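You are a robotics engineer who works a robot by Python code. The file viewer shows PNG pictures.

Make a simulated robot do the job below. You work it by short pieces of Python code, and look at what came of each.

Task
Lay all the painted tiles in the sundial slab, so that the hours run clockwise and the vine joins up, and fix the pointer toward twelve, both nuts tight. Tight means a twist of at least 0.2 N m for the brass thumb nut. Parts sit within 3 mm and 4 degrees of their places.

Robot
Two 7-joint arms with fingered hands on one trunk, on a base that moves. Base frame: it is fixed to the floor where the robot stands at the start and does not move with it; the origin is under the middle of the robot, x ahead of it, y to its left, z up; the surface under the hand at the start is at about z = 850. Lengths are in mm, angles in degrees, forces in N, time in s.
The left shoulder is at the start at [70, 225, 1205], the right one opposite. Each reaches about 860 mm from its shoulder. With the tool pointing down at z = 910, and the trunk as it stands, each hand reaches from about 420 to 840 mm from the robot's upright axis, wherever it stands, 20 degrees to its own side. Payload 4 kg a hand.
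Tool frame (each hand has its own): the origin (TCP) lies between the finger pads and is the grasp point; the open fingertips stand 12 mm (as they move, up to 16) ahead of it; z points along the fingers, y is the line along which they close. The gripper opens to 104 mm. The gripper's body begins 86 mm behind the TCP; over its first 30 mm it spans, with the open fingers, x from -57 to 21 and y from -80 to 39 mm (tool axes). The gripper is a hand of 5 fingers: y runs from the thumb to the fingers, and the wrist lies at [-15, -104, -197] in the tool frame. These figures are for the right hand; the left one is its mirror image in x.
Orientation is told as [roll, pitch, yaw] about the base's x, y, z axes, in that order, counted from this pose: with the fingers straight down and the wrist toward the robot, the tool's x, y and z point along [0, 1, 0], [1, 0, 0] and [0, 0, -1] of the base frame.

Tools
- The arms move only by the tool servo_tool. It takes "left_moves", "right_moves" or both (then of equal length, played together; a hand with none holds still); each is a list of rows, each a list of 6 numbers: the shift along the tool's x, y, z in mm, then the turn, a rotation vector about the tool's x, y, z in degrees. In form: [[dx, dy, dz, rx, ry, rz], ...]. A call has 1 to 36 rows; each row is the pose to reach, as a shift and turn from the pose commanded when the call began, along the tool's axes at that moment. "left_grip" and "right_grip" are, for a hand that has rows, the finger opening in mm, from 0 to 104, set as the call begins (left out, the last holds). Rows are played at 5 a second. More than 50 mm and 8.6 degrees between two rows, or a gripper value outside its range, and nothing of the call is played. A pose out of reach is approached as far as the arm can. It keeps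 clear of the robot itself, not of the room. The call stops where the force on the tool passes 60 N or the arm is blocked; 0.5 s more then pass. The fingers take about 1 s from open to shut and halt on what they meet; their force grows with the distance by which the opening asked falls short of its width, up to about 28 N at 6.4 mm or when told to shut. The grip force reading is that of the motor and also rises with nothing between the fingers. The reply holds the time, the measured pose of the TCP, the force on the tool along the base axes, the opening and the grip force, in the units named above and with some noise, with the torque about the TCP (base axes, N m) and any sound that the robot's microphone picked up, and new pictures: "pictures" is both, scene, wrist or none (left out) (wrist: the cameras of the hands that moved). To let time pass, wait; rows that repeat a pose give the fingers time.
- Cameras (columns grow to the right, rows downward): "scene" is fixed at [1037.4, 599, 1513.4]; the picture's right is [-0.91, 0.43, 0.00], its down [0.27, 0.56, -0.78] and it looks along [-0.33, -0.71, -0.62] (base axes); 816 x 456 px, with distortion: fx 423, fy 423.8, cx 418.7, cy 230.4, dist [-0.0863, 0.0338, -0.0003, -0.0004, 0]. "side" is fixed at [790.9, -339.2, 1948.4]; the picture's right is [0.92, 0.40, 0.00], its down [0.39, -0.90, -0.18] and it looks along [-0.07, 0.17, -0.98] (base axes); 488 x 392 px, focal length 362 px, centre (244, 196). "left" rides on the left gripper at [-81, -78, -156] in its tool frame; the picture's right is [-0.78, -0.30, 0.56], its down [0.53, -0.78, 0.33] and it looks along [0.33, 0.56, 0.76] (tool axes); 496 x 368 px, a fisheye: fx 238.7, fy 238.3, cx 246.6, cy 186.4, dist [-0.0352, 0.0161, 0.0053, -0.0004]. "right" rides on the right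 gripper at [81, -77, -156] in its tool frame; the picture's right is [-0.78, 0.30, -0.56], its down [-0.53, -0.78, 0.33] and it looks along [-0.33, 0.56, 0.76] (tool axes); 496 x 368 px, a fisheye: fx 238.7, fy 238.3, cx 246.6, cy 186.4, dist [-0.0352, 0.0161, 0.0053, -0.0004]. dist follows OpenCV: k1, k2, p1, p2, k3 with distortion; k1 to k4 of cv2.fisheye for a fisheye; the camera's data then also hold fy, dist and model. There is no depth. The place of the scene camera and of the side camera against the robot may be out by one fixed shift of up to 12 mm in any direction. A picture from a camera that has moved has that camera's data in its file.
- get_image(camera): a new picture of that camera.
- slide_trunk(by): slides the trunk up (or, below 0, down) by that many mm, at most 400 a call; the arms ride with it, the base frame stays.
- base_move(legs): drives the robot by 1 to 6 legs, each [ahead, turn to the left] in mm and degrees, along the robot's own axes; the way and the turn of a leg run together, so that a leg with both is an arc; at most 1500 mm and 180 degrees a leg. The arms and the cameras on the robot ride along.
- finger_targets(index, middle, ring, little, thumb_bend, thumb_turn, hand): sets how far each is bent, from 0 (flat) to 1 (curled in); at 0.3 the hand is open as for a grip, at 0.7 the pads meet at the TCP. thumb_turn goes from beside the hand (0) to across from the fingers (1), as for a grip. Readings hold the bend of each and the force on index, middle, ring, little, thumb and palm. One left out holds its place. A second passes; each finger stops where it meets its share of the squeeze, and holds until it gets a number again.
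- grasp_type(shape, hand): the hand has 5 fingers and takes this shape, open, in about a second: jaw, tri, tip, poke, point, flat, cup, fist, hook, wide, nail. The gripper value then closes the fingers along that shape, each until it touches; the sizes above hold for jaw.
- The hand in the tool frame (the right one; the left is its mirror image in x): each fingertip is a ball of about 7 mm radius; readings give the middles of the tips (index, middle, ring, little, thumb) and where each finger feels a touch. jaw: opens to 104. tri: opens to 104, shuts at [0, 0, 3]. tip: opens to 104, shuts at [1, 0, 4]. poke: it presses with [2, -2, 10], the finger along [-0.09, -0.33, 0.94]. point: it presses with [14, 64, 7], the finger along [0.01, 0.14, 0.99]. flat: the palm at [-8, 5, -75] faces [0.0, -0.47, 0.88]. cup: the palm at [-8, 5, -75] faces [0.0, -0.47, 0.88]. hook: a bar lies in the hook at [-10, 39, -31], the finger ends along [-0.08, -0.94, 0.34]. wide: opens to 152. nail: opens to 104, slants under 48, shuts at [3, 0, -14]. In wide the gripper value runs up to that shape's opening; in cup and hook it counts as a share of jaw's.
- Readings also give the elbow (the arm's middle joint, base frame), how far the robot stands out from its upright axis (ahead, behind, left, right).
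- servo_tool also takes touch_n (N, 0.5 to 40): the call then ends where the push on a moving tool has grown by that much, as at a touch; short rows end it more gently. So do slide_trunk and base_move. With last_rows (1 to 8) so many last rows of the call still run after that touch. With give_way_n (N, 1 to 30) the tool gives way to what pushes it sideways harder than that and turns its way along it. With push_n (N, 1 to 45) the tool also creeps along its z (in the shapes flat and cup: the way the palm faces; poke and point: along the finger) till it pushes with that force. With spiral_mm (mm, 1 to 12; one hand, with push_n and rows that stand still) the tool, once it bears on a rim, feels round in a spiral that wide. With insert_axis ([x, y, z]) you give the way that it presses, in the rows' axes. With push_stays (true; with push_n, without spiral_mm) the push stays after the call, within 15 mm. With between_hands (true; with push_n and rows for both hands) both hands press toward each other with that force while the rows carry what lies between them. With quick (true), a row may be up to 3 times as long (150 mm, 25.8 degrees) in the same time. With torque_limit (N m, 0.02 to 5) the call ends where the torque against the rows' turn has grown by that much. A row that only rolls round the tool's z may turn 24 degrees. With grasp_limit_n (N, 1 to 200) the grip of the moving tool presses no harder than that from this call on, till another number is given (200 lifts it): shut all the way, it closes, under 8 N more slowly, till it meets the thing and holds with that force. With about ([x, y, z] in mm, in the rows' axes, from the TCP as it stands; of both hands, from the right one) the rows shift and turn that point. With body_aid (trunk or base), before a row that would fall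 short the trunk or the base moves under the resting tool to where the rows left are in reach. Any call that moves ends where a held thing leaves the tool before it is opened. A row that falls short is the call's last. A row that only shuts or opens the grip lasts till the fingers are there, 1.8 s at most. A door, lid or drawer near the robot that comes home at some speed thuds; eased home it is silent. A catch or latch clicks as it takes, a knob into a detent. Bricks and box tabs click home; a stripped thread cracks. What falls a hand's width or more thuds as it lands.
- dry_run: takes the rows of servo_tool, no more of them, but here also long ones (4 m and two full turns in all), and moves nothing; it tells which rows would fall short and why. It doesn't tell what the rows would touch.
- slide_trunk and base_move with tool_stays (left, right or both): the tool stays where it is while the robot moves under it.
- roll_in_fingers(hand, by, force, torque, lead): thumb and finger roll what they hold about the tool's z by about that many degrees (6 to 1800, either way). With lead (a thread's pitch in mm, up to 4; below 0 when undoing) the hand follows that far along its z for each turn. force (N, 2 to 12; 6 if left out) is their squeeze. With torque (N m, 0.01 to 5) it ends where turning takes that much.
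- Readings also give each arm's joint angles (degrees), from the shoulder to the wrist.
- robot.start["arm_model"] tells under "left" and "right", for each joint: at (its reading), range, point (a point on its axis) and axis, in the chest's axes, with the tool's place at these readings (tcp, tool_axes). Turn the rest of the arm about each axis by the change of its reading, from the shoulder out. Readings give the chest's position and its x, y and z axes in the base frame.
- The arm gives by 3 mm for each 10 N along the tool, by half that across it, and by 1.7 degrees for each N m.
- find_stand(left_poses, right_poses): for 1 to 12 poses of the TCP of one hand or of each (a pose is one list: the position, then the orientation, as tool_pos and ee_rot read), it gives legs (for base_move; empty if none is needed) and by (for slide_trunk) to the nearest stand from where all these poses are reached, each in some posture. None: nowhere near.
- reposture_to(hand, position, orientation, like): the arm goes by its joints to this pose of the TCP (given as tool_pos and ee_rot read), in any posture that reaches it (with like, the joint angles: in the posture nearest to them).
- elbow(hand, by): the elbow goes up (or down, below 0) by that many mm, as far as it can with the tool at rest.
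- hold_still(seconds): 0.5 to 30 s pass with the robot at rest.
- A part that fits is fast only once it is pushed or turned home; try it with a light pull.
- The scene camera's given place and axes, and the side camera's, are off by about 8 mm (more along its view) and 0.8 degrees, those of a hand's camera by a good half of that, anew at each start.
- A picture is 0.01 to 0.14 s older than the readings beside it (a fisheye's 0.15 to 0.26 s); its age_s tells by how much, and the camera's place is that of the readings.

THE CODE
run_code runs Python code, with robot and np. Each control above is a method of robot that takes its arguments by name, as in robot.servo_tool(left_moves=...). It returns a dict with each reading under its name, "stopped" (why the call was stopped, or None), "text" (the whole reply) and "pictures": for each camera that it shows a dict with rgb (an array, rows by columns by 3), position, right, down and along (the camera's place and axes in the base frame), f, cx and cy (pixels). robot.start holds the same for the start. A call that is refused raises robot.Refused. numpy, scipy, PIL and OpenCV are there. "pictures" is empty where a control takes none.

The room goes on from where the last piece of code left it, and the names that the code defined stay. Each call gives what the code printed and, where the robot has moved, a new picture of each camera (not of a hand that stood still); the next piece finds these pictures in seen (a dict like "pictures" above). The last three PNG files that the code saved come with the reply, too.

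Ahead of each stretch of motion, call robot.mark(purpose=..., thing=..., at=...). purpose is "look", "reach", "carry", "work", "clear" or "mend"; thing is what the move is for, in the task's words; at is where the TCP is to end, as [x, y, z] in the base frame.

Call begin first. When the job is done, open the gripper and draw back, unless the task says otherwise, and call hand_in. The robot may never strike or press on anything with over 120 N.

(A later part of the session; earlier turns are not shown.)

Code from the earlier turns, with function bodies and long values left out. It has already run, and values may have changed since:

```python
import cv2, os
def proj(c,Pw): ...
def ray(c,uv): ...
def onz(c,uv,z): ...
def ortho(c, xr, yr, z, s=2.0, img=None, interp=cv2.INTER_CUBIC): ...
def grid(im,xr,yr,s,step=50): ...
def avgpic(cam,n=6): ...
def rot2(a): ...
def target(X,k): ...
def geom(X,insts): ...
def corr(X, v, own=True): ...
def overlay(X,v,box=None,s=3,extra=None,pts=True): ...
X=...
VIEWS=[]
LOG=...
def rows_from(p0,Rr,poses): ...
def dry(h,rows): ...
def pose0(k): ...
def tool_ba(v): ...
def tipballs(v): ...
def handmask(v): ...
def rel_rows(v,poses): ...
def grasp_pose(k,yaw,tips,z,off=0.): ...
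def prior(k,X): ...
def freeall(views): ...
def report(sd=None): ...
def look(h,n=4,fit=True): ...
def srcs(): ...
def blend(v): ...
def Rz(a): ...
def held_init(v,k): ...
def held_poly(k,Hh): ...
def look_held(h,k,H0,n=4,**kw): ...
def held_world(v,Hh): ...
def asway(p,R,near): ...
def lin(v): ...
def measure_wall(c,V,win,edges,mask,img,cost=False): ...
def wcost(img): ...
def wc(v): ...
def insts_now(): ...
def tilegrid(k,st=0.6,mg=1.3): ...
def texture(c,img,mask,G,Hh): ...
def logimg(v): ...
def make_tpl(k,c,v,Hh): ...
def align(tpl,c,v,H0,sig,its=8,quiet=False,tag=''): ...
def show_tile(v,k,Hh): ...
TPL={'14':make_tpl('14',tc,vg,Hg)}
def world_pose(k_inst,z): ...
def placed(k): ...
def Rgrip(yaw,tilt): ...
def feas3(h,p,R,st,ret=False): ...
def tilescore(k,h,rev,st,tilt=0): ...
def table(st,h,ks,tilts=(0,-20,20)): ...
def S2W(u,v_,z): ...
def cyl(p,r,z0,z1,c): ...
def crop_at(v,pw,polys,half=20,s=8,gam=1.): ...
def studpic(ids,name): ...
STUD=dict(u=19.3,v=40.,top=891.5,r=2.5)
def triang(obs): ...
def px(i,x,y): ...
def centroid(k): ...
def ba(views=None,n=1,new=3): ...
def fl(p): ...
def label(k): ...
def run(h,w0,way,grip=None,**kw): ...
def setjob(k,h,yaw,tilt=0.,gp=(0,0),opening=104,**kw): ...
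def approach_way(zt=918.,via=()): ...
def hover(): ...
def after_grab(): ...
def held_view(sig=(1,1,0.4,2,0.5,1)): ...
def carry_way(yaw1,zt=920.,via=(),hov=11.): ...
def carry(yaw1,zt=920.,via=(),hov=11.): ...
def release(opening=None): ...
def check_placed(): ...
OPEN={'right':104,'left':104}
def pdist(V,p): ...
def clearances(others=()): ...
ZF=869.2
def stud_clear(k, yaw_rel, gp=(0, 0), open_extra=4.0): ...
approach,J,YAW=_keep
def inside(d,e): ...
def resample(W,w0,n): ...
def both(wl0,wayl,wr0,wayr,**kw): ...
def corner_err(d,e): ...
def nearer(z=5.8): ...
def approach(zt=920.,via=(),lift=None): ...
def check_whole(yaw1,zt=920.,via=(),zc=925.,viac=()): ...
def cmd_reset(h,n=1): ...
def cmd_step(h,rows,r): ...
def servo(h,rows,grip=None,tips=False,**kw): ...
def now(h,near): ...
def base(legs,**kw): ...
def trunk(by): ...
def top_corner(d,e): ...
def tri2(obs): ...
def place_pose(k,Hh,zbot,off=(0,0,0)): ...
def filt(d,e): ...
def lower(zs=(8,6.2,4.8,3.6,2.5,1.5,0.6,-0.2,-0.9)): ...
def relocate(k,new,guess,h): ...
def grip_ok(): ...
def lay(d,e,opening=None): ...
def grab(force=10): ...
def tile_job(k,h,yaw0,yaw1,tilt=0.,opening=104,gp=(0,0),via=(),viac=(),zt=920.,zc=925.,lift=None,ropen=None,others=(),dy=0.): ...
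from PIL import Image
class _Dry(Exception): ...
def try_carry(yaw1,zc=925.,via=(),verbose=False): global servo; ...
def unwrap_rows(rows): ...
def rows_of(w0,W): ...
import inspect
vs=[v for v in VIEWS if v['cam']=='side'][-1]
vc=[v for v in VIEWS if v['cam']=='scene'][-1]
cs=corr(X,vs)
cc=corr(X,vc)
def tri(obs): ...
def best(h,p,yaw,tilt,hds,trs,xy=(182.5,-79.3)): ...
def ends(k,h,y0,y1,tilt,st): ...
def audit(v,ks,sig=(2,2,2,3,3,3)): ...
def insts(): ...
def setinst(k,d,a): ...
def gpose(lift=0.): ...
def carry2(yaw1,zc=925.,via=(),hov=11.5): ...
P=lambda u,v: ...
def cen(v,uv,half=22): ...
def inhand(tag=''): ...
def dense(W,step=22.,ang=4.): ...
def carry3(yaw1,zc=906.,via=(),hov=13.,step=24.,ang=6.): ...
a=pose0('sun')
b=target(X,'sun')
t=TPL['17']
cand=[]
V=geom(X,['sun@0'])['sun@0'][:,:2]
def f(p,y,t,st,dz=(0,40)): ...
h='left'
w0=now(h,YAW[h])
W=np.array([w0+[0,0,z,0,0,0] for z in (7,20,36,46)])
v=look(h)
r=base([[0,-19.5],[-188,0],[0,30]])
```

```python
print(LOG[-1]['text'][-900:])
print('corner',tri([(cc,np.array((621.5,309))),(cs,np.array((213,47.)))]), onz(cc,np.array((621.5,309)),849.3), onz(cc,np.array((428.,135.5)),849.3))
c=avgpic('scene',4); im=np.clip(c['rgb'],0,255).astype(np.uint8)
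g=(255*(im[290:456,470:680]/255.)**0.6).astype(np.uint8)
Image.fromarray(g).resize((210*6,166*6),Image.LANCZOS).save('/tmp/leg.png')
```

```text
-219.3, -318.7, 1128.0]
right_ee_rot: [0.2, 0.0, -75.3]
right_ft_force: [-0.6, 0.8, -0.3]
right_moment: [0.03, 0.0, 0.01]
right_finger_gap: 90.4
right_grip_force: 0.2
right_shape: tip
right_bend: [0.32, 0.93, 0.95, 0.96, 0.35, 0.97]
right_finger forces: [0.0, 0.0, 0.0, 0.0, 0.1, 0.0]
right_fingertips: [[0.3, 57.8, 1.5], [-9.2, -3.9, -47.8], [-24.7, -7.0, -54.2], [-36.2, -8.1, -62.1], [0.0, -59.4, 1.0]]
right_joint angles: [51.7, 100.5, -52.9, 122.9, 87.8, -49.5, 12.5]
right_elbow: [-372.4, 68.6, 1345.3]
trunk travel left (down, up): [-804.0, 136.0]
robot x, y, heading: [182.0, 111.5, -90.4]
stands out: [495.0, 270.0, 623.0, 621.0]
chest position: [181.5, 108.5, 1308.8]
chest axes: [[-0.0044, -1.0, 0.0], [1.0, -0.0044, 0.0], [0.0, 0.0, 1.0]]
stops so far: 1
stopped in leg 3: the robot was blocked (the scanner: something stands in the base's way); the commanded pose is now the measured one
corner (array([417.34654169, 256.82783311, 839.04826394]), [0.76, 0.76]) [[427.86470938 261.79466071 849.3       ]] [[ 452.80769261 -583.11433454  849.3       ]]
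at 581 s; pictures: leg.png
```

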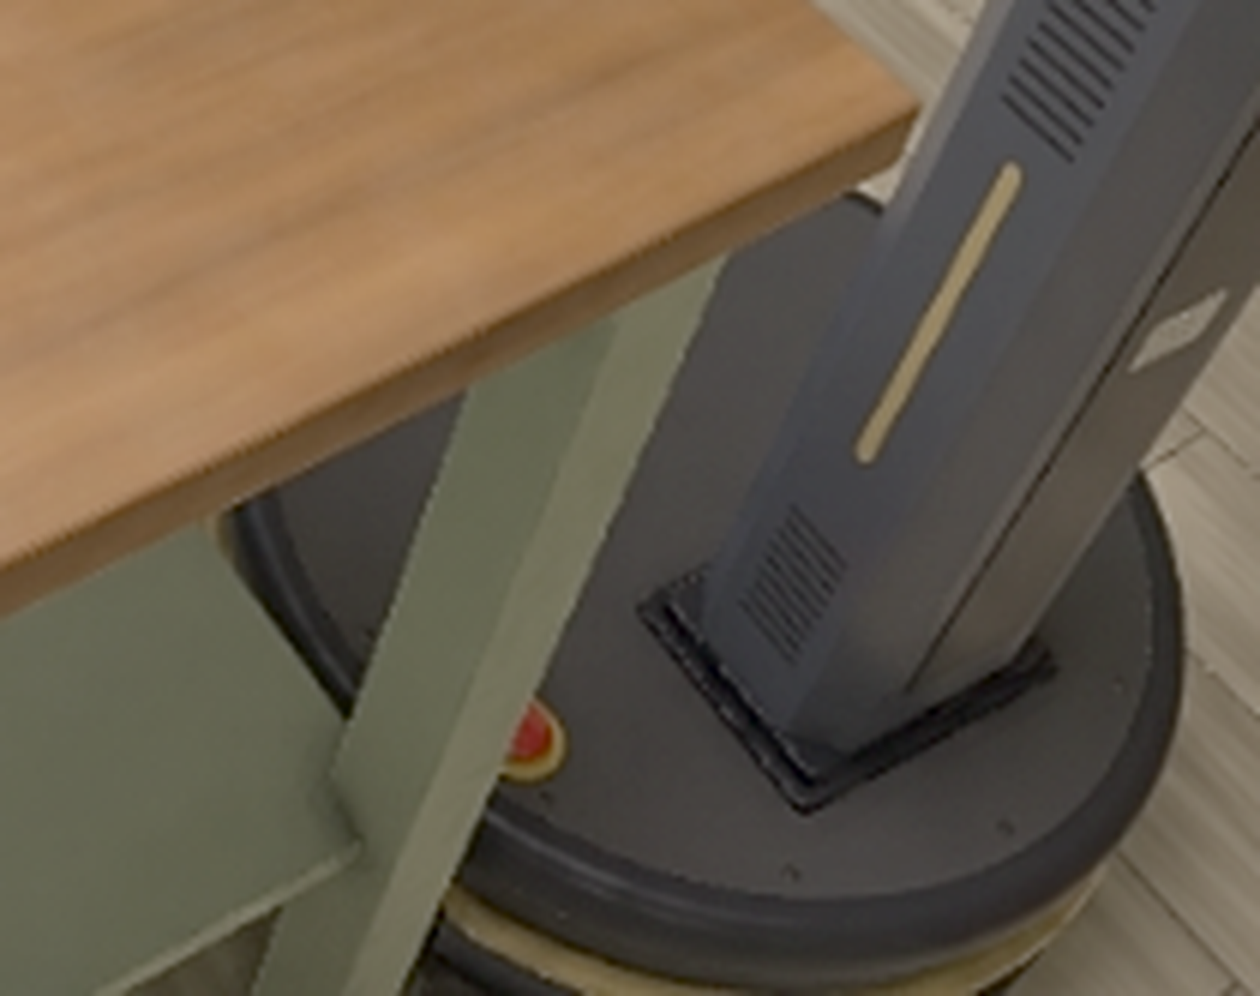

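```python
robot.mark(purpose='mend',thing='sun tile',at=fl(np.r_[pose0('sun')[:2],861]))
r=base([[40,0],[0,32]])
print(YAW,r['left_joint angles'],r['stopped'])
```

```text
t=585.9 left pos [511.9, -185.9, 927.6] rot [-5.3, -0.7, -87.3] F [0.7, 0.3, -0.4] gap 94.1 ff [0.0, 0.0, 0.0, 0.1, 0.0, 0.0] | stopped: stopped in leg 2: the robot was blocked (the scanner: something stands in the base's way); the commanded pose is now the measured one
t=585.9 right pos [-143.6, -419.6, 1128.6] rot [0.3, 0.0, -65.7] F [0.3, 0.4, -0.6] gap 90.4 ff [0.1, 0.0, 0.1, 0.1, 0.0, 0.1] | stopped: stopped in leg 2: the robot was blocked (the scanner: something stands in the base's way); the commanded pose is now the measured one
   base [176.8, 69.8, -80.5] [495.0, 270.0, 623.0, 621.0] [182.0, 67.6, 1308.9]
{'right': -65.5, 'left': np.float64(-86.8262292509181)} [39.9, 90.7, -94.5, 140.8, -2.9, -41.8, 89.7] stopped in leg 2: the robot was blocked (the scanner: something stands in the base's way); the commanded pose is now the measured one
at 586 s; pictures: scene, right, left, side
```

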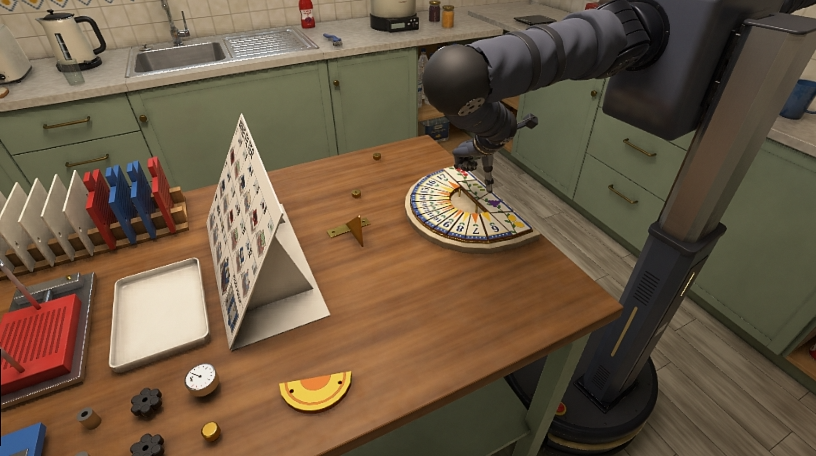

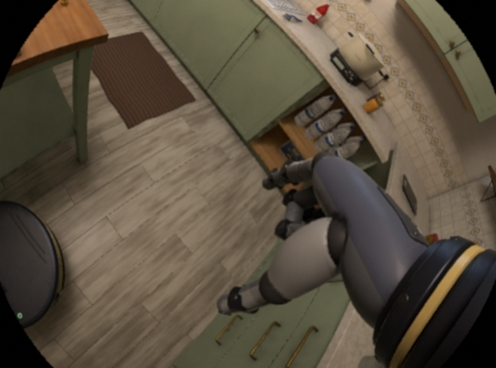

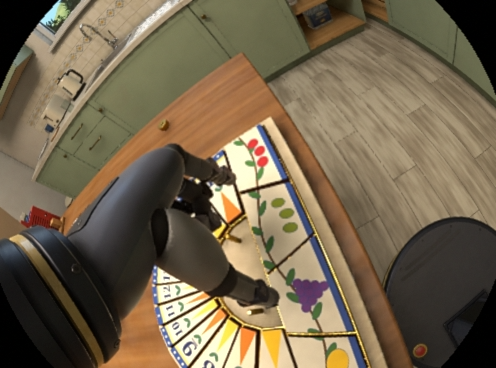

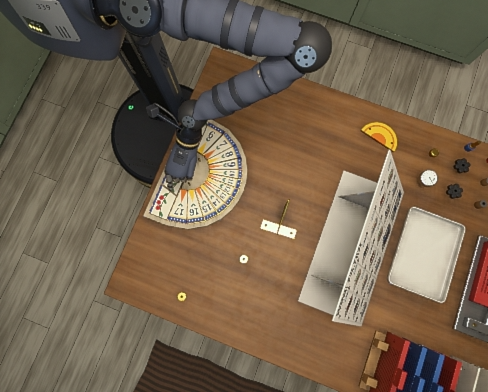

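```python
print(LOG[-1]['text'][-420:]); print([l for l in LOG[-1]['text'].split('\n') if 'sound' in l.lower()])
c=avgpic('scene',4); im=np.clip(c['rgb'],0,255).astype(np.uint8)
gam=lambda a:(255*(np.clip(a,0,255)/255.)**0.55).astype(np.uint8)
A=np.array(Image.fromarray(gam(im[300:456,470:680])).resize((210*4,156*4),Image.LANCZOS))
B=np.array(Image.fromarray(gam(vc['rgb'][300:456,470:680])).resize((210*4,156*4),Image.LANCZOS))
Image.fromarray(np.hstack([A,B])).save('/tmp/leg.png')
c2=avgpic('right',3); Image.fromarray(gam(c2['rgb'][0:368,0:160])).resize((160*3,368*3),Image.LANCZOS).save('/tmp/r.png')
c3=avgpic('side',4); C=np.array(Image.fromarray(gam(c3['rgb'][30:230,80:280])).resize((800,800),Image.LANCZOS)); D=np.array(Image.fromarray(gam(vs['rgb'][30:230,80:280])).resize((800,800),Image.LANCZOS))
Image.fromarray(np.hstack([C,D])).save('/tmp/s.png')
v=look('left'); print(corr(X,v)['position'])
```

```text
.7, -61.3, 1346.4]
trunk travel left (down, up): [-804.0, 136.0]
robot x, y, heading: [176.8, 69.8, -80.5]
stands out: [495.0, 270.0, 623.0, 621.0]
chest position: [182.0, 67.6, 1308.9]
chest axes: [[0.1624, -0.9867, -0.0001], [0.9867, 0.1624, 0.0], [0.0, -0.0001, 1.0]]
stops so far: 2
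stopped in leg 2: the robot was blocked (the scanner: something stands in the base's way); the commanded pose is now the measured one
[]
view 116 [ 0.33  1.26  0.01  0.13 -0.09 -0.04] (627, 0.26)
[ 437.3132975  -108.7568913  1086.51619052]
at 592 s; pictures: leg.png, r.png, s.png
```

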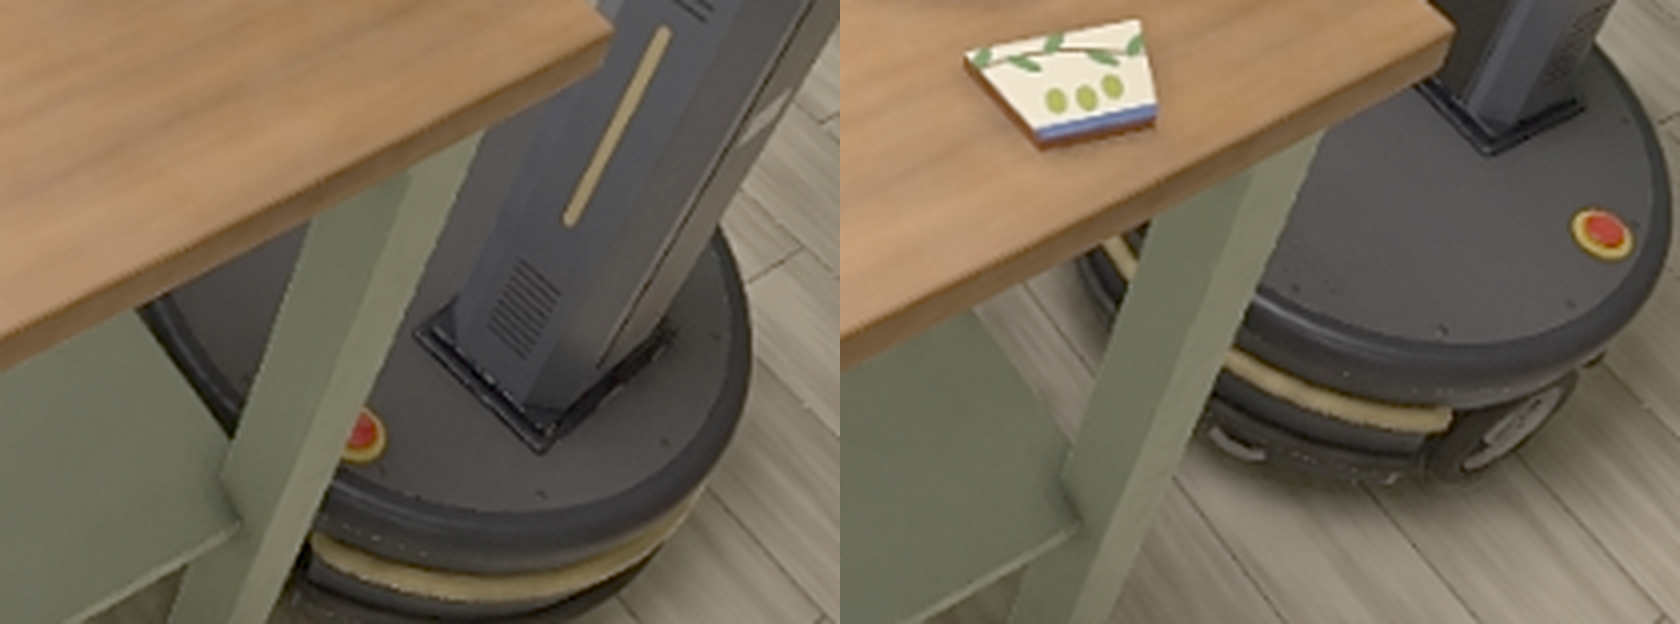

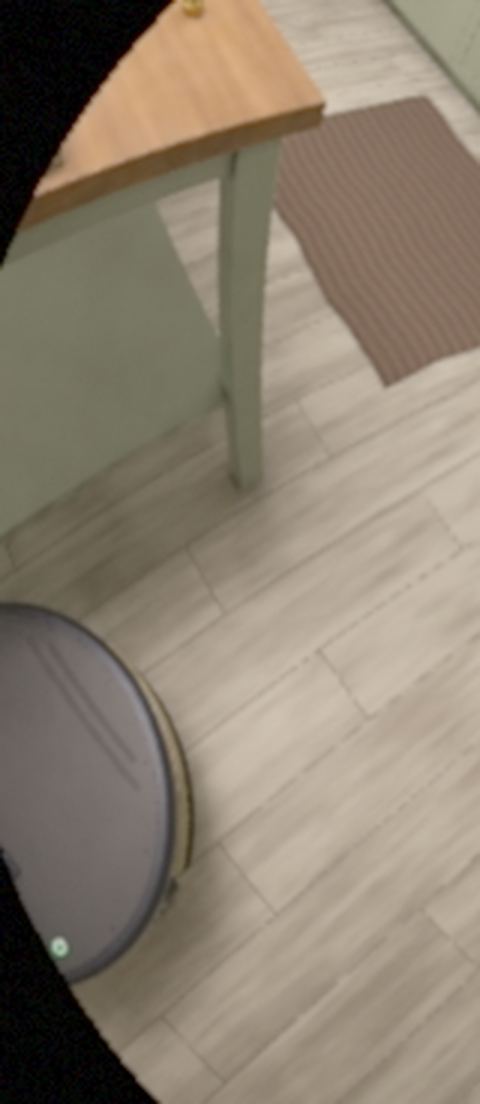

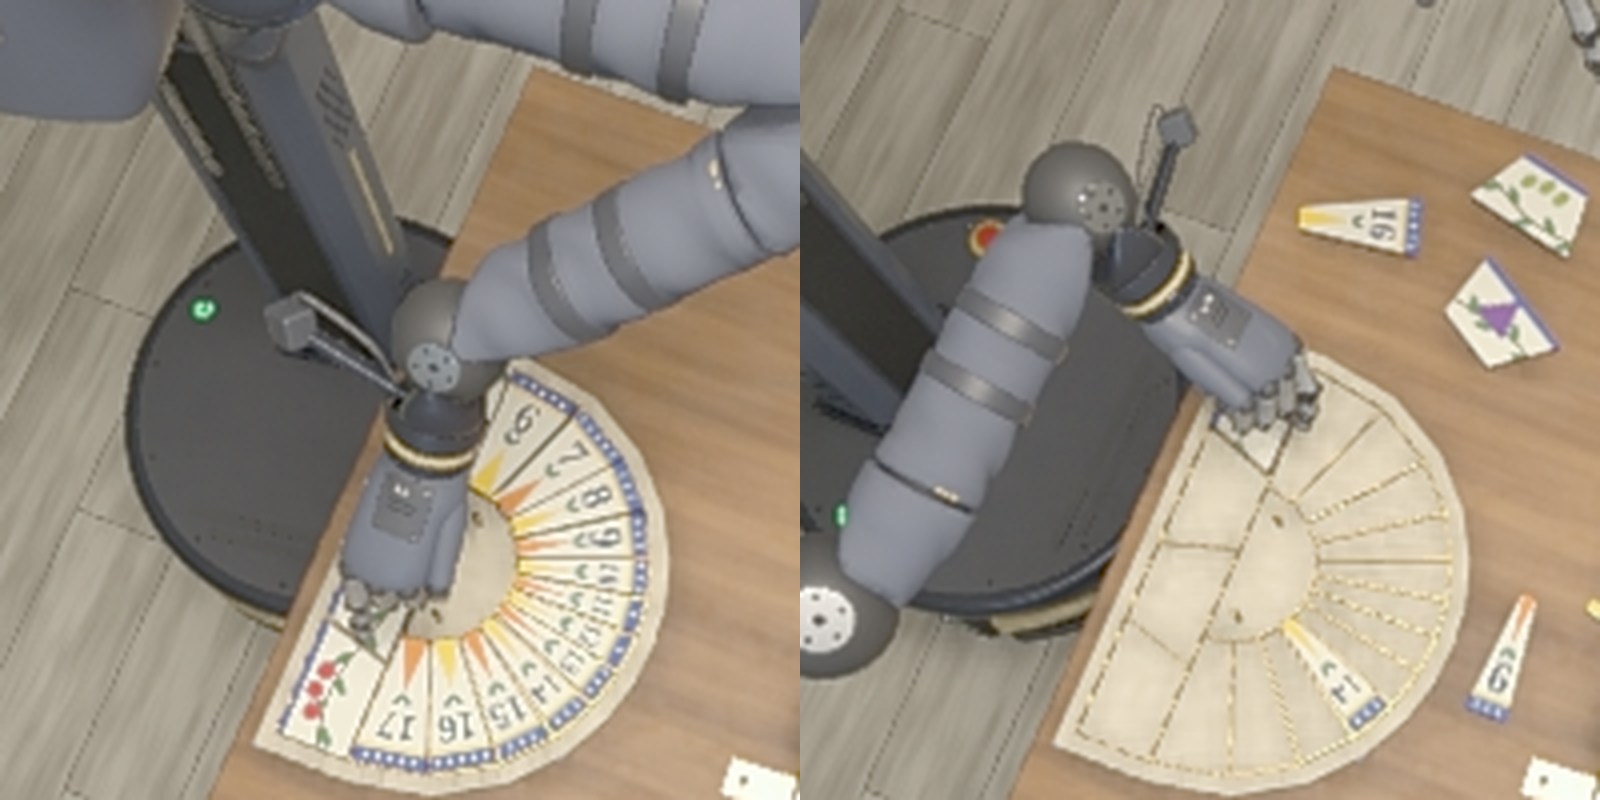

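```python
C0=np.array([427.9,261.8]); ex=np.array([np.cos(np.radians(1.9)),np.sin(np.radians(1.9))]); ey=np.array([-ex[1],ex[0]])
def vline(uvs):
    o=np.array(cc['position'])[:2]; ds=[np.array(ray(cc,np.array(u,float))).ravel()[:2] for u in uvs]; d=np.mean([q/np.linalg.norm(q) for q in ds],0); return o,d,[np.degrees(np.arctan2(q[1],q[0])).round(2) for q in ds]
P6=lambda u,v:(470+(u+.5)/6-.5,290+(v+.5)/6-.5)
E={'outer':[P6(726,258),P6(402,990)],'mid':[P6(620,318),P6(335,990)],'inner':[P6(468,388),P6(333,772)]}
L={k:vline(u) for k,u in E.items()}; print({k:l[2] for k,l in L.items()})
def meet(l,p,dirn):
    s=np.linalg.solve(np.c_[l[1],-dirn],p-l[0]); return p+dirn*s[1],s[1]
po,d=meet(L['outer'],C0,ex-ey); pm,w=meet(L['mid'],po,ex); pi,w2=meet(L['inner'],pm,-ey); print('inset',d,'leg',po,pm,pi,w,w2)
near=po-ey*w2; print('near corner',near,[round(float(np.linalg.norm(near-np.array(q))),1) for q in ((182,111.5),(182,70),(176.8,69.8),(182.2,-79.6),(186,15))])
r0=np.array(ray(cc,np.array(P6(333,772)))).ravel(); o=np.array(cc['position']); zs=o[2]+r0[2]*np.linalg.norm(pi-o[:2])/np.linalg.norm(r0[:2]); print('shelf z',zs)
for u in (P6(345,715),P6(205,520)): print(np.round(onz(cc,np.array(u),zs)))
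P4=lambda u,v:(470+(u-840+.5)/4-.5,300+(v+.5)/4-.5)
for u in (P4(975,312),P4(1078,440)): print('edge',np.round(onz(cc,np.array(u),zs)))
```

```text
{'outer': [np.float64(-148.96), np.float64(-149.09)], 'mid': [np.float64(-146.76), np.float64(-146.5)], 'inner': [np.float64(-143.06), np.float64(-143.15)]}
inset 25.906358120961258 leg [454.65104514 236.76681471] [508.75158684 238.56151451] [510.31967156 191.29219818] 54.13030166990207 47.29531854977744
near corner [456.21912987 189.49749837] [285.1, 299.1, 304.0, 384.1, 321.7]
shelf z 340.7561498128648
[[488. 170. 341.]]
[[490.  51. 341.]]
edge [[494.  54. 341.]]
edge [[484. 175. 341.]]
at 592 s; pictures: none, as the robot has not moved
```

```python
robot.mark(purpose='mend',thing='sun tile',at=fl(np.r_[pose0('sun')[:2],861]))
r=base([[60,0],[0,32]])
print(YAW,r['left_joint angles'],r['stopped'])
bx,by,bh=r['robot x, y, heading']
for tr in (-120,-90,-60):
    st=(bx,by,bh,tr); print(tr,[(t,f((a[0],a[1],860),-102.3,t,st),f((b[0],b[1],888),-178,t,st)) for t in (18,20,22,25,28)])
```

```text
t=595.3 left pos [608.0, -33.4, 927.8] rot [-5.3, -0.8, -55.5] F [0.1, 0.7, 0.1] gap 94.1 ff [0.0, 0.0, 0.0, 0.0, 0.1, 0.0] | stopped: None
t=595.3 right pos [172.9, -577.3, 1130.1] rot [0.2, 0.0, -33.9] F [-0.2, -0.5, -0.2] gap 90.4 ff [0.1, 0.1, 0.0, 0.1, 0.0, 0.0] | stopped: None
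   base [190.2, 6.2, -48.9] [495.0, 270.0, 623.0, 620.0] [192.5, 8.6, 1310.4]
{'right': -33.9, 'left': np.float64(-55.2262292509181)} [39.8, 90.8, -94.6, 140.9, -3.0, -41.8, 89.8] None
-120 [(18, 20, 19), (20, 27, 18), (22, 31, 17), (25, 35, 16), (28, 38, 15)]
-90 [(18, 17, 19), (20, 24, 18), (22, 29, 17), (25, 35, 16), (28, 40, 15)]
-60 [(18, -99, 19), (20, 20, 19), (22, 26, 18), (25, 32, 17), (28, 38, 15)]
at 595 s; pictures: scene, right, left, side
```

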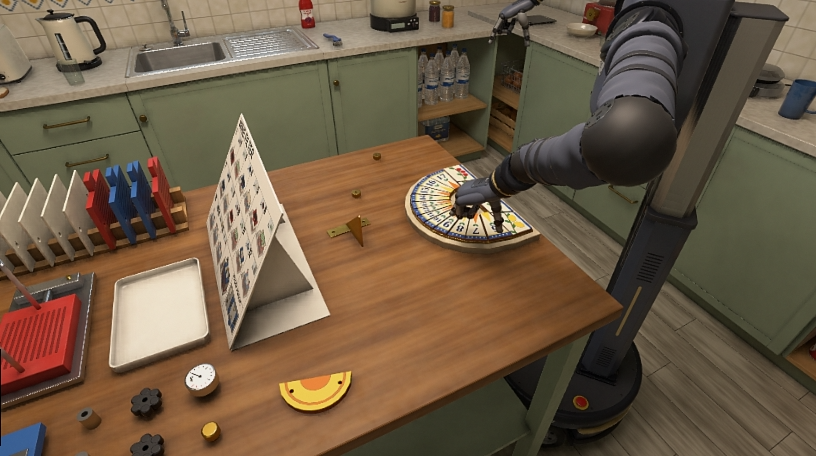

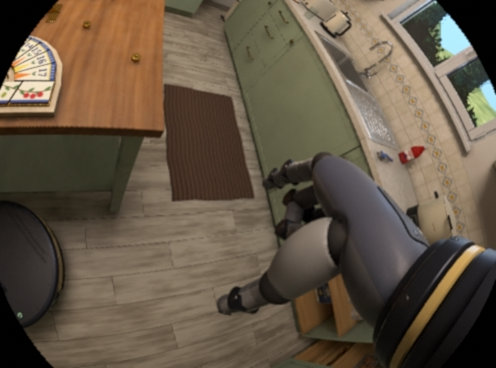

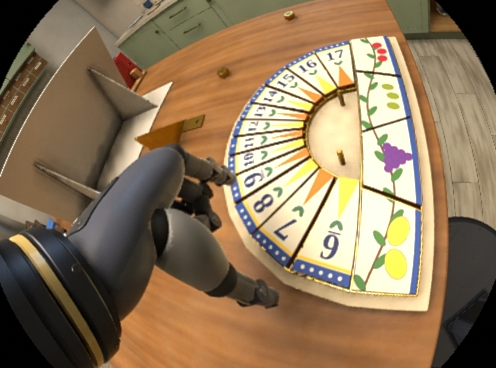

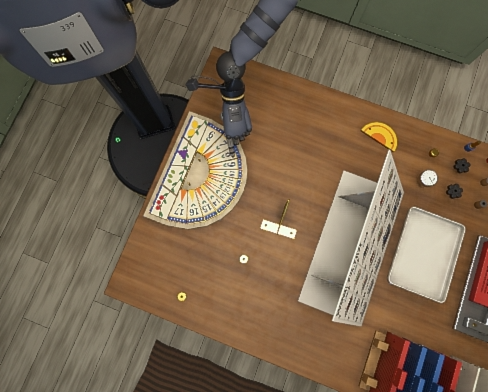

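```python
setinst('7',(0.5,-0.1),0.1); setinst('17',(0.6,0.5),-0.4); insts()
v=look('left'); o=audit(v,['6','7','8','9','10','11','12','13','14','15','16','17','lemon','grape'],sig=(2,2,1.5,2,2,2))
Image.fromarray(overlay(X,v,box=(215,25,445,320),s=4)).save('/tmp/ov.png')
SP=[S2W(STUD['u'],s*STUD['v'],0)[:2] for s in (1,-1)]; print(SP)
def studcrop(v,i,half=16,s=10):
    p=np.r_[SP[i],ZF]; c=corr(X,v); uv=proj(c,np.array([p+[0,0,11]]))[0]; x0,y0=int(uv[0])-half,int(uv[1])-half
    im=np.array(Image.fromarray(np.clip(v['rgb'],0,255).astype(np.uint8)).crop((x0,y0,x0+2*half,y0+2*half)).resize((2*half*s,)*2,Image.BICUBIC))
    th=np.linspace(0,2*np.pi,24)
    for z in (ZF,STUD['top']):
        q=proj(c,np.c_[SP[i][0]+2.5*np.cos(th),SP[i][1]+2.5*np.sin(th),np.full(24,z)]); cv2.polylines(im,[((q-[x0,y0]+.5)*s).round().astype(np.int32)],True,(0,255,0),1)
    return im
rows=[np.hstack([studcrop(VIEWS[j],i) for j in js]) for i,js in ((0,(v['id'],116,106,93,87)),(1,(v['id'],114,100,77,72)))]
Image.fromarray(np.vstack(rows)).save('/tmp/studs.png')
```

```text
6 [-0.8  0.4] -0.2 | 7 [ 0.5 -0.1] 0.1 | 8 [0.6 0.6] 0.1 | 9 [-0.6  0.1] -0.3 | 10 [ 0.1 -0. ] -0.1 | 11 [ 0.7 -0.3] -0.0 | 12 [ 0.3 -0.4] -0.2 | 13 [-0.3  0.5] -0.4 | 14 [-0.5  0. ] 0.6 | 15 [-0.4 -0.5] -0.4 | 16 [-0.8 -0.4] -0.4 | 17 [0.6 0.5] -0.4 | lemon [0.2 0.3] -0.4 | grape [-0.6 -0.4] 0.3 | olive [-0.6  0.6] -0.0 | cherry [-0.1 -0.6] 0.3 | 
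view 117 [ 1.25  0.85 -0.42  0.05 -0.16 -0.01] (1122, 0.29)
   6pattern fit: change [-0.92  0.84 -0.95 -1.44  0.24  0.35] ncc 0.951 n 9164
   7pattern fit: change [ 0.89 -0.6  -0.56 -0.25 -0.14  0.06] ncc 0.974 n 7419
   8pattern fit: change [ 0.61 -0.16 -0.94 -1.11 -0.35  0.18] ncc 0.968 n 6152
   9pattern fit: change [-0.1  -1.83 -2.05 -0.55 -1.7   0.84] ncc 0.973 n 4645
   10pattern fit: change [ 2.24 -4.06 -4.42 -0.05 -1.86  1.16] ncc 0.928 n 3778
   11pattern fit: change [ 3.11 -3.01 -3.45 -1.26 -1.18  0.63] ncc 0.920 n 3517
   12pattern fit: change [ 3.05 -2.48 -2.54 -0.65 -1.17  0.71] ncc 0.872 n 3386
   13pattern fit: change [ 2.37 -2.27 -2.85  0.6  -1.26  0.64] ncc 0.899 n 3962
   14pattern fit: change [ 1.52 -1.5  -2.46  0.3  -0.76  1.26] ncc 0.915 n 4869
   15pattern fit: change [ 1.18 -0.69 -0.47  0.17 -0.77 -0.1 ] ncc 0.883 n 5954
   16pattern fit: change [ 1.48 -1.34 -1.33 -0.21 -0.7  -0.28] ncc 0.906 n 7887
   17pattern fit: change [ 2.29 -0.1  -1.44  0.12 -0.81 -0.36] ncc 0.892 n 9054
   lemonpattern fit: change [-0.32  0.97  1.12 -0.55 -1.75 -0.26] ncc 0.949 n 11111
   grapepattern fit: change [-1.17 -0.53  0.11  0.31 -0.19  0.48] ncc 0.984 n 9640
[array([ 544.10758112, -123.22350533]), array([ 546.9369064 , -203.17345792])]
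at 598 s; pictures: ov.png, studs.png
```

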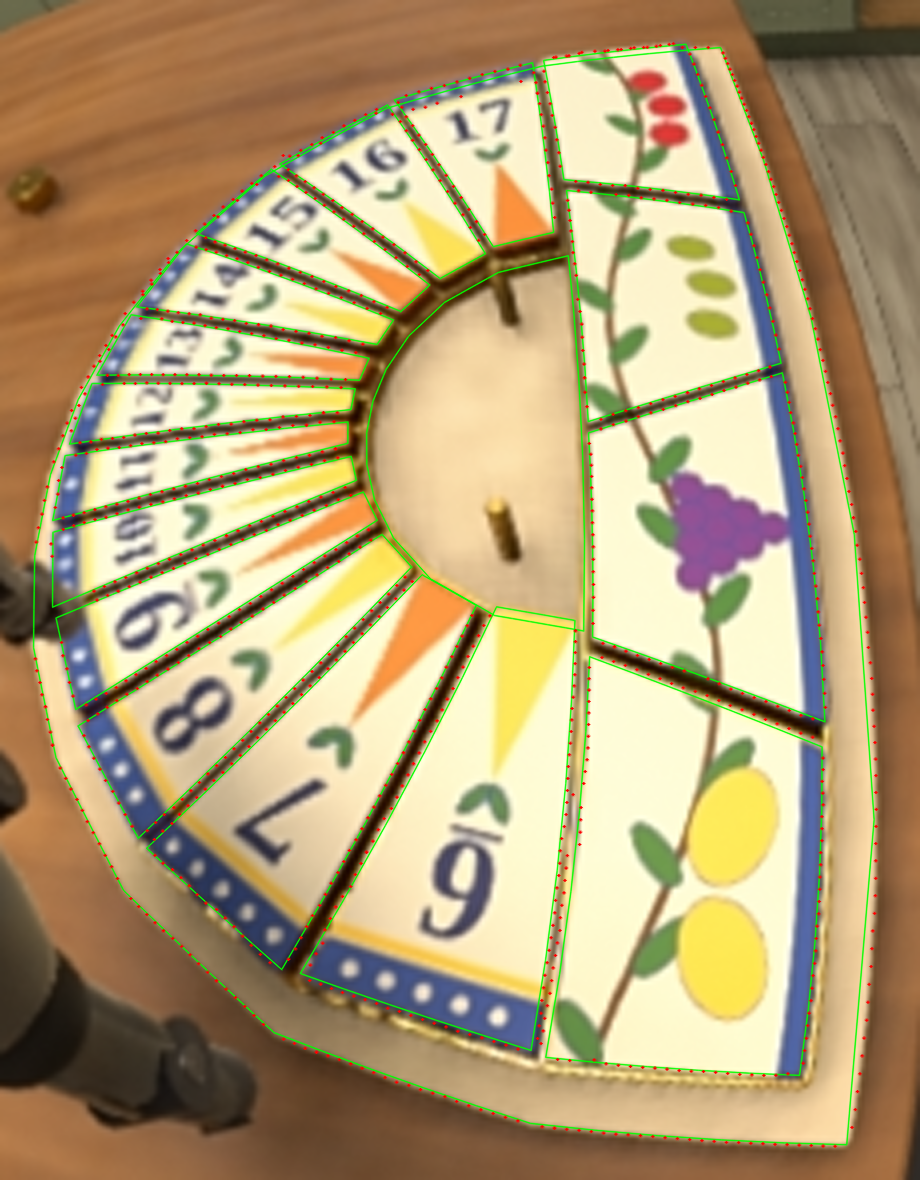

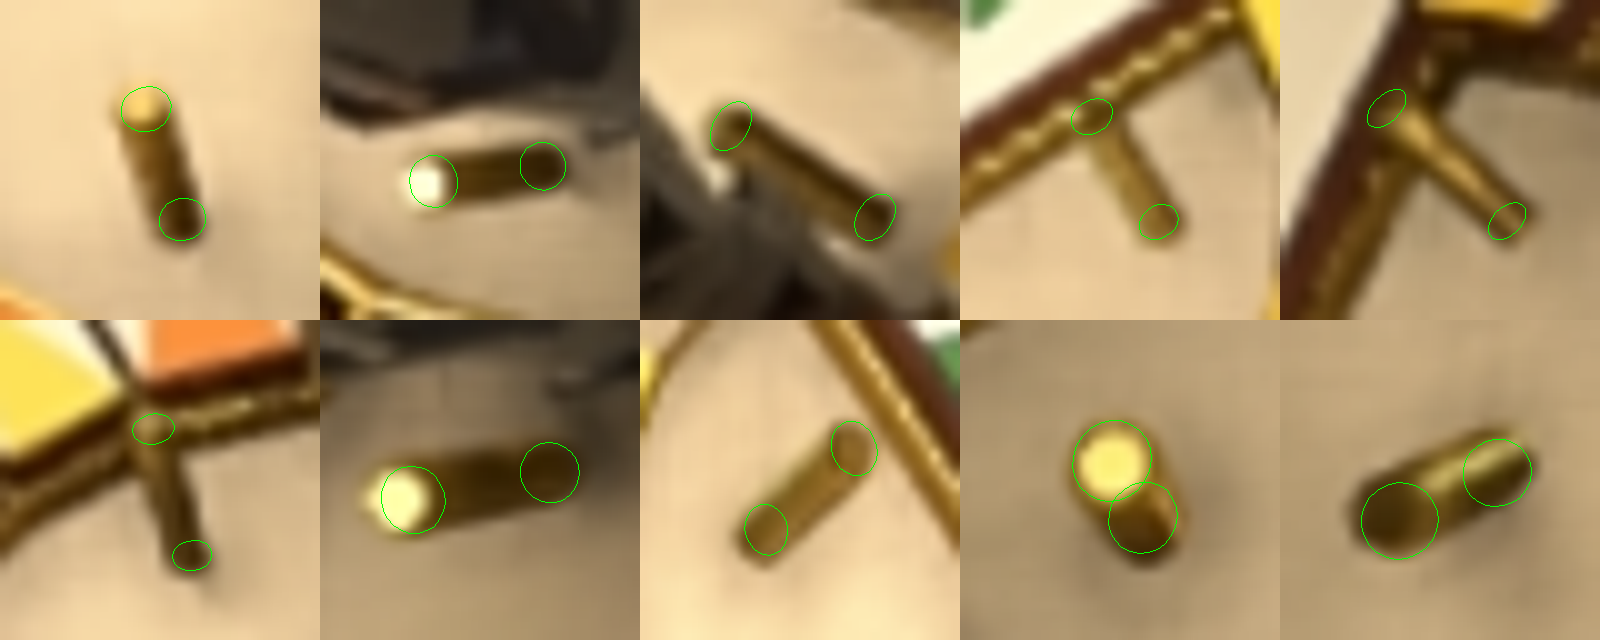

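```python
STUD.update(u=19.8,top=892.,r=2.8)
h='left'; cmd_reset(h)
setjob('sun',h,pose0('sun')[2]-180,22.,(0,0),66,dy=0.)
w0,way=approach_way(930.,()); g=np.array(way[-1]); print(np.round(w0,1),np.round(g,1))
DT=170.; e=g+[0,0,DT+2,0,0,0]; mid=w0+(e-w0)*0.5; mid[:3]=(810,130,1005)
robot.mark(purpose='reach',thing='sun tile',at=fl(gpose()[0]))
r=run(h,w0,[mid,e],66,rnd=60); YAW[h]=e[5]; OPEN[h]=66
assert abs(LOG[-1]['left_tool_pos'][2]-e[2])<6
r=trunk(-DT); print(r['chest position'],r['left_joint angles'])
hover(); clearances()
```

```text
[608.  -33.4 927.8  -5.3  -0.8 -55.5] [1031.7  186.8  880.1   22.     0.  -102.3]
t=602.2 left pos [1030.5, 185.9, 1052.1] rot [22.0, -0.1, -102.6] F [-1.3, -0.2, 0.5] gap 69.3 ff [0.0, 0.0, 0.0, 0.0, 0.0, 0.0] | stopped: None
   rows 17 q [29.8, 77.2, -15.0, 34.4, -67.1, 81.4, 64.8] elbow [685.4, 273.1, 1250.5]
t=605.0 left pos [1029.8, 187.1, 882.7] rot [22.2, -0.2, -102.6] F [-0.2, -0.9, -0.3] gap 69.3 ff [0.0, 0.1, 0.0, 0.1, 0.0, 0.0] | stopped: None
t=605.0 right pos [171.9, -578.8, 958.1] rot [0.2, 0.0, -33.9] F [-0.1, 0.9, 0.1] gap 90.4 ff [0.0, 0.0, 0.0, 0.0, 0.0, 0.0] | stopped: None
[191.5, 8.8, 1139.6] [29.2, 77.1, -14.1, 34.6, -67.6, 81.3, 64.9]
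view 118 [-0.04 -1.89  1.93 -0.38  0.14  0.11] (62, 0.14)
   hover: tile [1032.45  186.82   77.63] moved [ 0.02  0.07 -0.03] good edge pts 56 of 62 to go [-6.74 -1.54 20.78]
   tips [ 0.1 40.6  4.2] [  0.3 -40.7   3.2] clearance index/thumb {'sun': (np.float64(4.8), np.float64(3.7))} ball z 856.3 857.3
at 606 s; pictures: scene, right, left, side, hover.png
```

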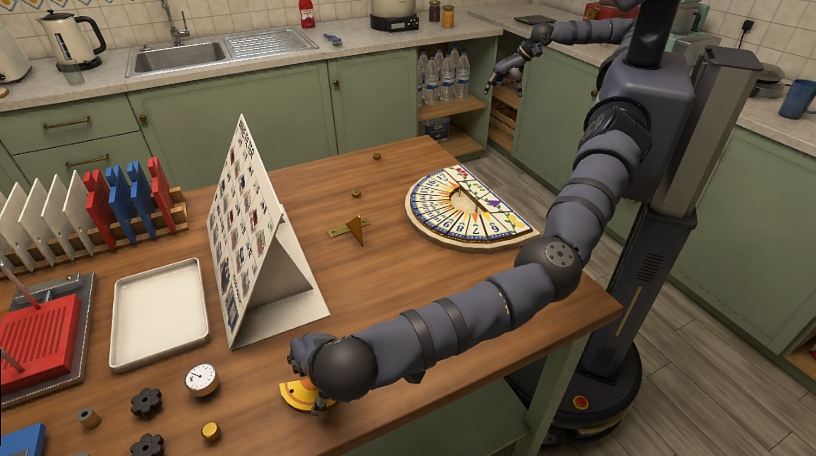

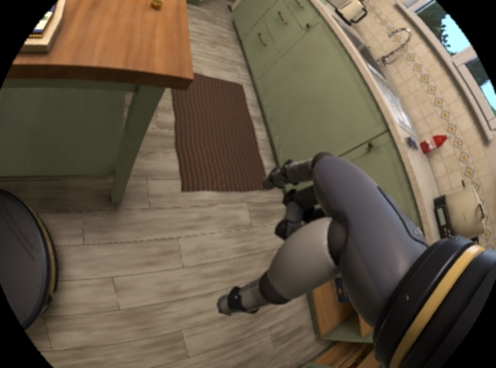

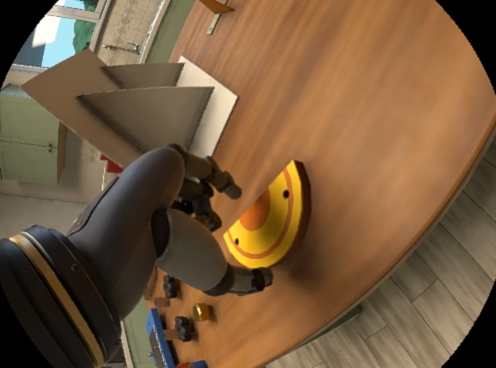

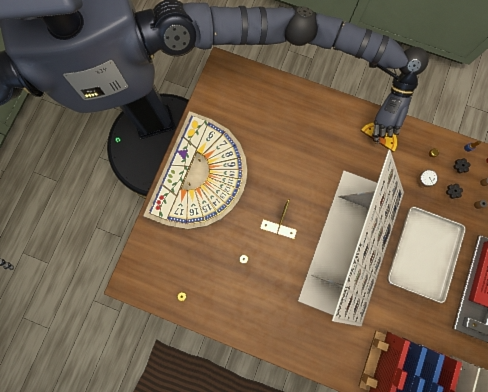

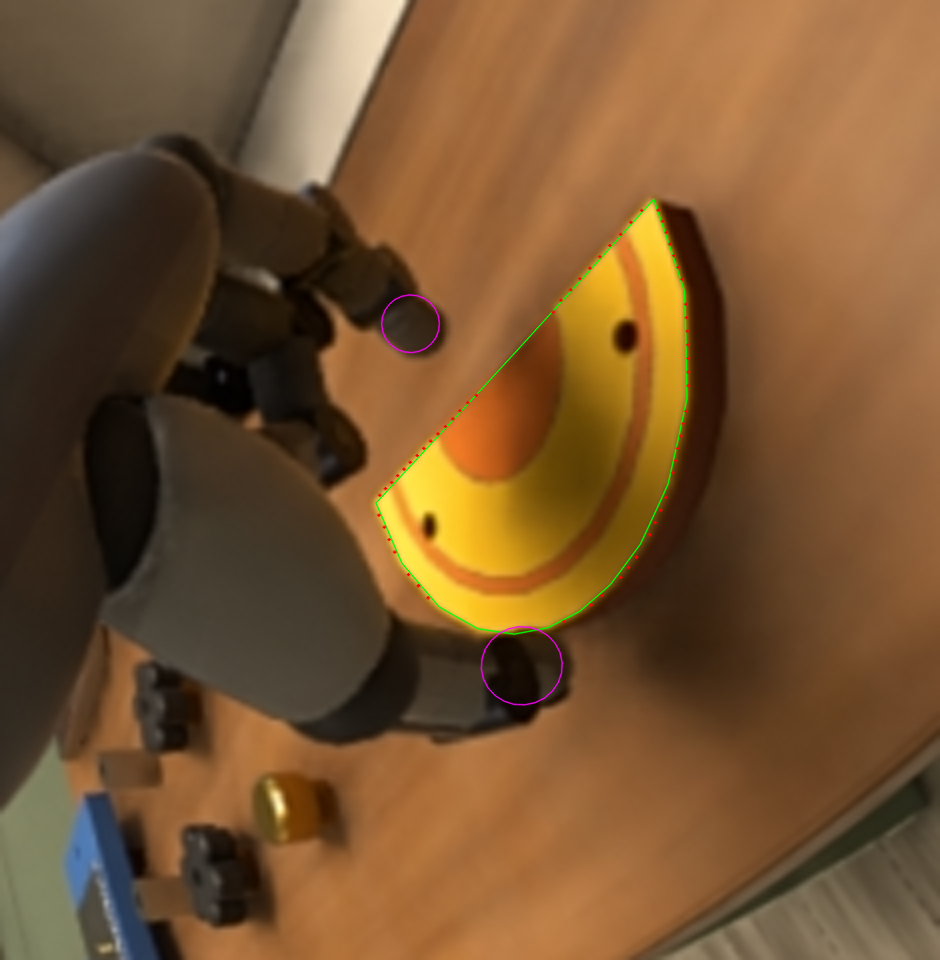

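```python
def local_ortho(v,pose,z,xr,yr,s=8,R3=None):
    c=corr(X,v); xs=np.arange(xr[0],xr[1],1/s); ys=np.arange(yr[0],yr[1],1/s); U,Vv=np.meshgrid(xs[::-1],ys[::-1],indexing='ij')
    P=np.c_[np.c_[U.ravel(),Vv.ravel()]@rot2(pose[2]).T+pose[:2],np.full(U.size,z)]
    uv=proj(c,P).astype(np.float32).reshape(U.shape+(2,))
    return cv2.remap(np.asarray(v['rgb'],np.float32),uv[...,0],uv[...,1],cv2.INTER_CUBIC),U,Vv
def blob(im,U,Vv,c0,R=7,ch=None):
    g=im.sum(2) if ch is None else im[...,ch]; c=np.array(c0,float)
    for it in range(4):
        d=np.hypot(U-c[0],Vv-c[1]); bg=np.median(g[(d>R-1.5)&(d<R)]); lo=np.percentile(g[d<R],3)
        m=(d<R)&(g<(bg+lo)/2); c=np.array([U[m].mean(),Vv[m].mean()])
    s=1/abs(U[1,0]-U[0,0]); return c.round(2),round(2*np.sqrt(m.sum()/s/s/np.pi),2),(U[m].std()*4).round(1),(Vv[m].std()*4).round(1)
a=pose0('sun'); ims=[]
for j in (118,50):
    im,U,Vv=local_ortho(VIEWS[j],a,859.3,(-36,36),(-68,68))
    print(j,[blob(im,U,Vv,(-11,s*40),ch=0) for s in (1,-1)])
    im=np.clip(im,0,255).astype(np.uint8).copy(); Vl=(geom(X,['sun@0'])['sun@0'][:,:2]-a[:2])@rot2(a[2])
    cv2.polylines(im,[np.c_[(68-Vl[:,1])*8,(36-Vl[:,0])*8].round().astype(np.int32)],True,(0,255,0),1); ims.append(im)
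Image.fromarray(np.vstack(ims)).save('/tmp/sun.png')
b=target(X,'sun'); print('studs in the tile frame at target',[((S2W(STUD['u'],s*40,0)[:2]-b[:2])@rot2(b[2])).round(2) for s in (1,-1)],X['ri'],X['g'])
```

```text
118 [(array([-11.43,  39.57]), np.float64(6.43), np.float64(6.4), np.float64(6.5)), (array([-11.82, -40.37]), np.float64(6.13), np.float64(6.0), np.float64(6.2))]
50 [(array([-11.15,  39.74]), np.float64(6.31), np.float64(6.2), np.float64(6.4)), (array([-11.04, -40.87]), np.float64(6.64), np.float64(6.3), np.float64(7.1))]
studs in the tile frame at target [array([-11.72,  40.  ]), array([-11.72, -40.  ])] 63.04448336610165 2.1461688455539063
at 606 s; pictures: sun.png
```

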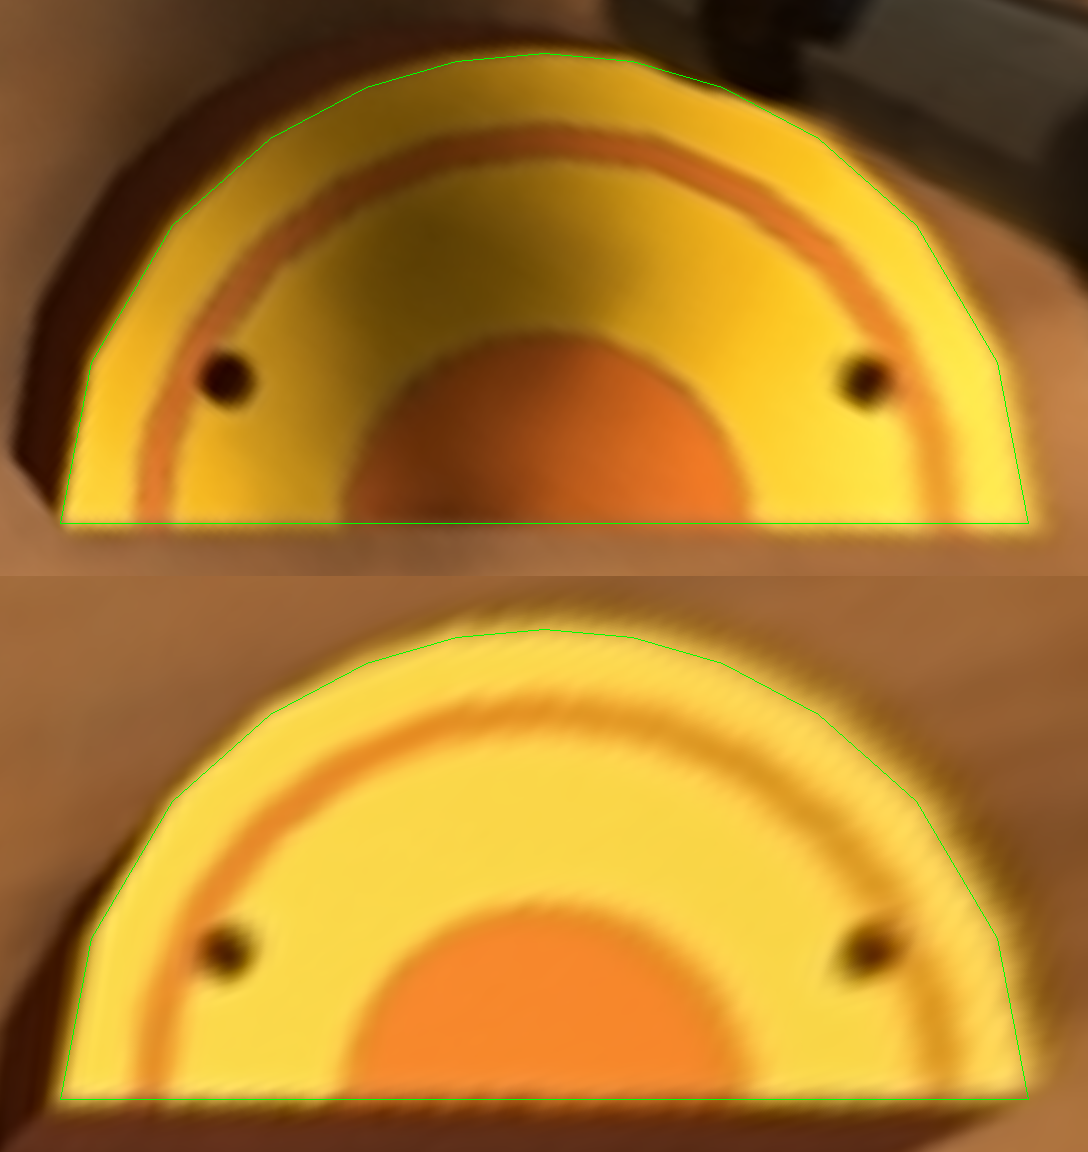

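```python
t0=np.array([0.1,-0.4,0]); dl=-0.28
TPL['sun']['G']=(TPL['sun']['G']-t0)@Rz(dl)
q=a[:2]+rot2(a[2])@t0[:2]; X['sun@0x'],X['sun@0y'],X['sun@0a']=q[0],q[1],a[2]+dl
print(dry('left',rows_from(*tool_ba(J['vh']),[(gpose()[0],gpose()[1])]))['text'][:80])
grab(14); grip_ok()
robot.mark(purpose='carry',thing='sun tile',at=fl(np.r_[target(X,'sun')[:2],891]))
w0=now(h,YAW[h]); r=servo(h,rows_of(w0,np.array([w0+[0,0,z,0,0,0] for z in (3,7)])))
print(J['Hg'][0])
for i in range(2):
    held_view(); print('   H',J['H'][0].round(2))
```

```text
every row is in reach
left fingertips at the last pose, as now bent (base frame)
   track-seen [0.  1.3 0.8]
t=609.8 left pos [1032.2, 186.5, 862.2] rot [21.7, 0.1, -102.4] F [-0.6, -0.3, 3.4] gap 55.7 ff [8.5, 0.0, 0.1, 0.1, 10.0, 0.0] | stopped: None
t=611.0 left pos [1032.2, 186.5, 862.1] rot [21.7, 0.2, -102.4] F [0.0, 0.0, 3.3] gap 53.2 ff [13.7, 0.0, 0.1, 0.0, 14.8, 0.0] | stopped: None
   tips [-0.1, 34.0, 4.1] [0.8, -34.8, 2.6]
view 119 [0. 0. 0. 0. 0. 0.] (0, 0)
   pattern fit: change [ 0.46  0.51  1.59  0.33 -0.05  0.01] ncc 0.965 n 10959
   in hand [-0.49 -0.6   0.98]
   tips below the top by 2.32, off line by -0.72
t=612.7 left pos [1032.3, 185.8, 867.0] rot [21.6, 0.1, -102.5] F [-0.7, -0.1, -0.6] gap 52.9 ff [13.0, 0.1, 0.0, 0.0, 12.9, 0.0] | stopped: None
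[-0.49478308 -0.59715603  0.9779132 ]
   pattern fit: change [ 0.18  0.37 -0.21 -0.6   0.13  0.44] ncc 0.967 n 10982
view 120 [0. 0. 0. 0. 0. 0.] (0, 0)
   tile sun vs cell: along 486.32 across 332.51 height -14.20 yaw 75.61 tilt 0.2 -0.1
   H [-0.92 -0.77  1.04]
   pattern fit: change [-0.14  0.12  0.09 -0.75 -0.52 -0.22] ncc 0.962 n 10922
view 121 [0. 0. 0. 0. 0. 0.] (0, 0)
   tile sun vs cell: along 486.49 across 332.14 height -13.90 yaw 74.95 tilt -0.4 -0.2
   H [-0.57 -0.46  0.85]
at 616 s; pictures: scene, left, side, held.png
```

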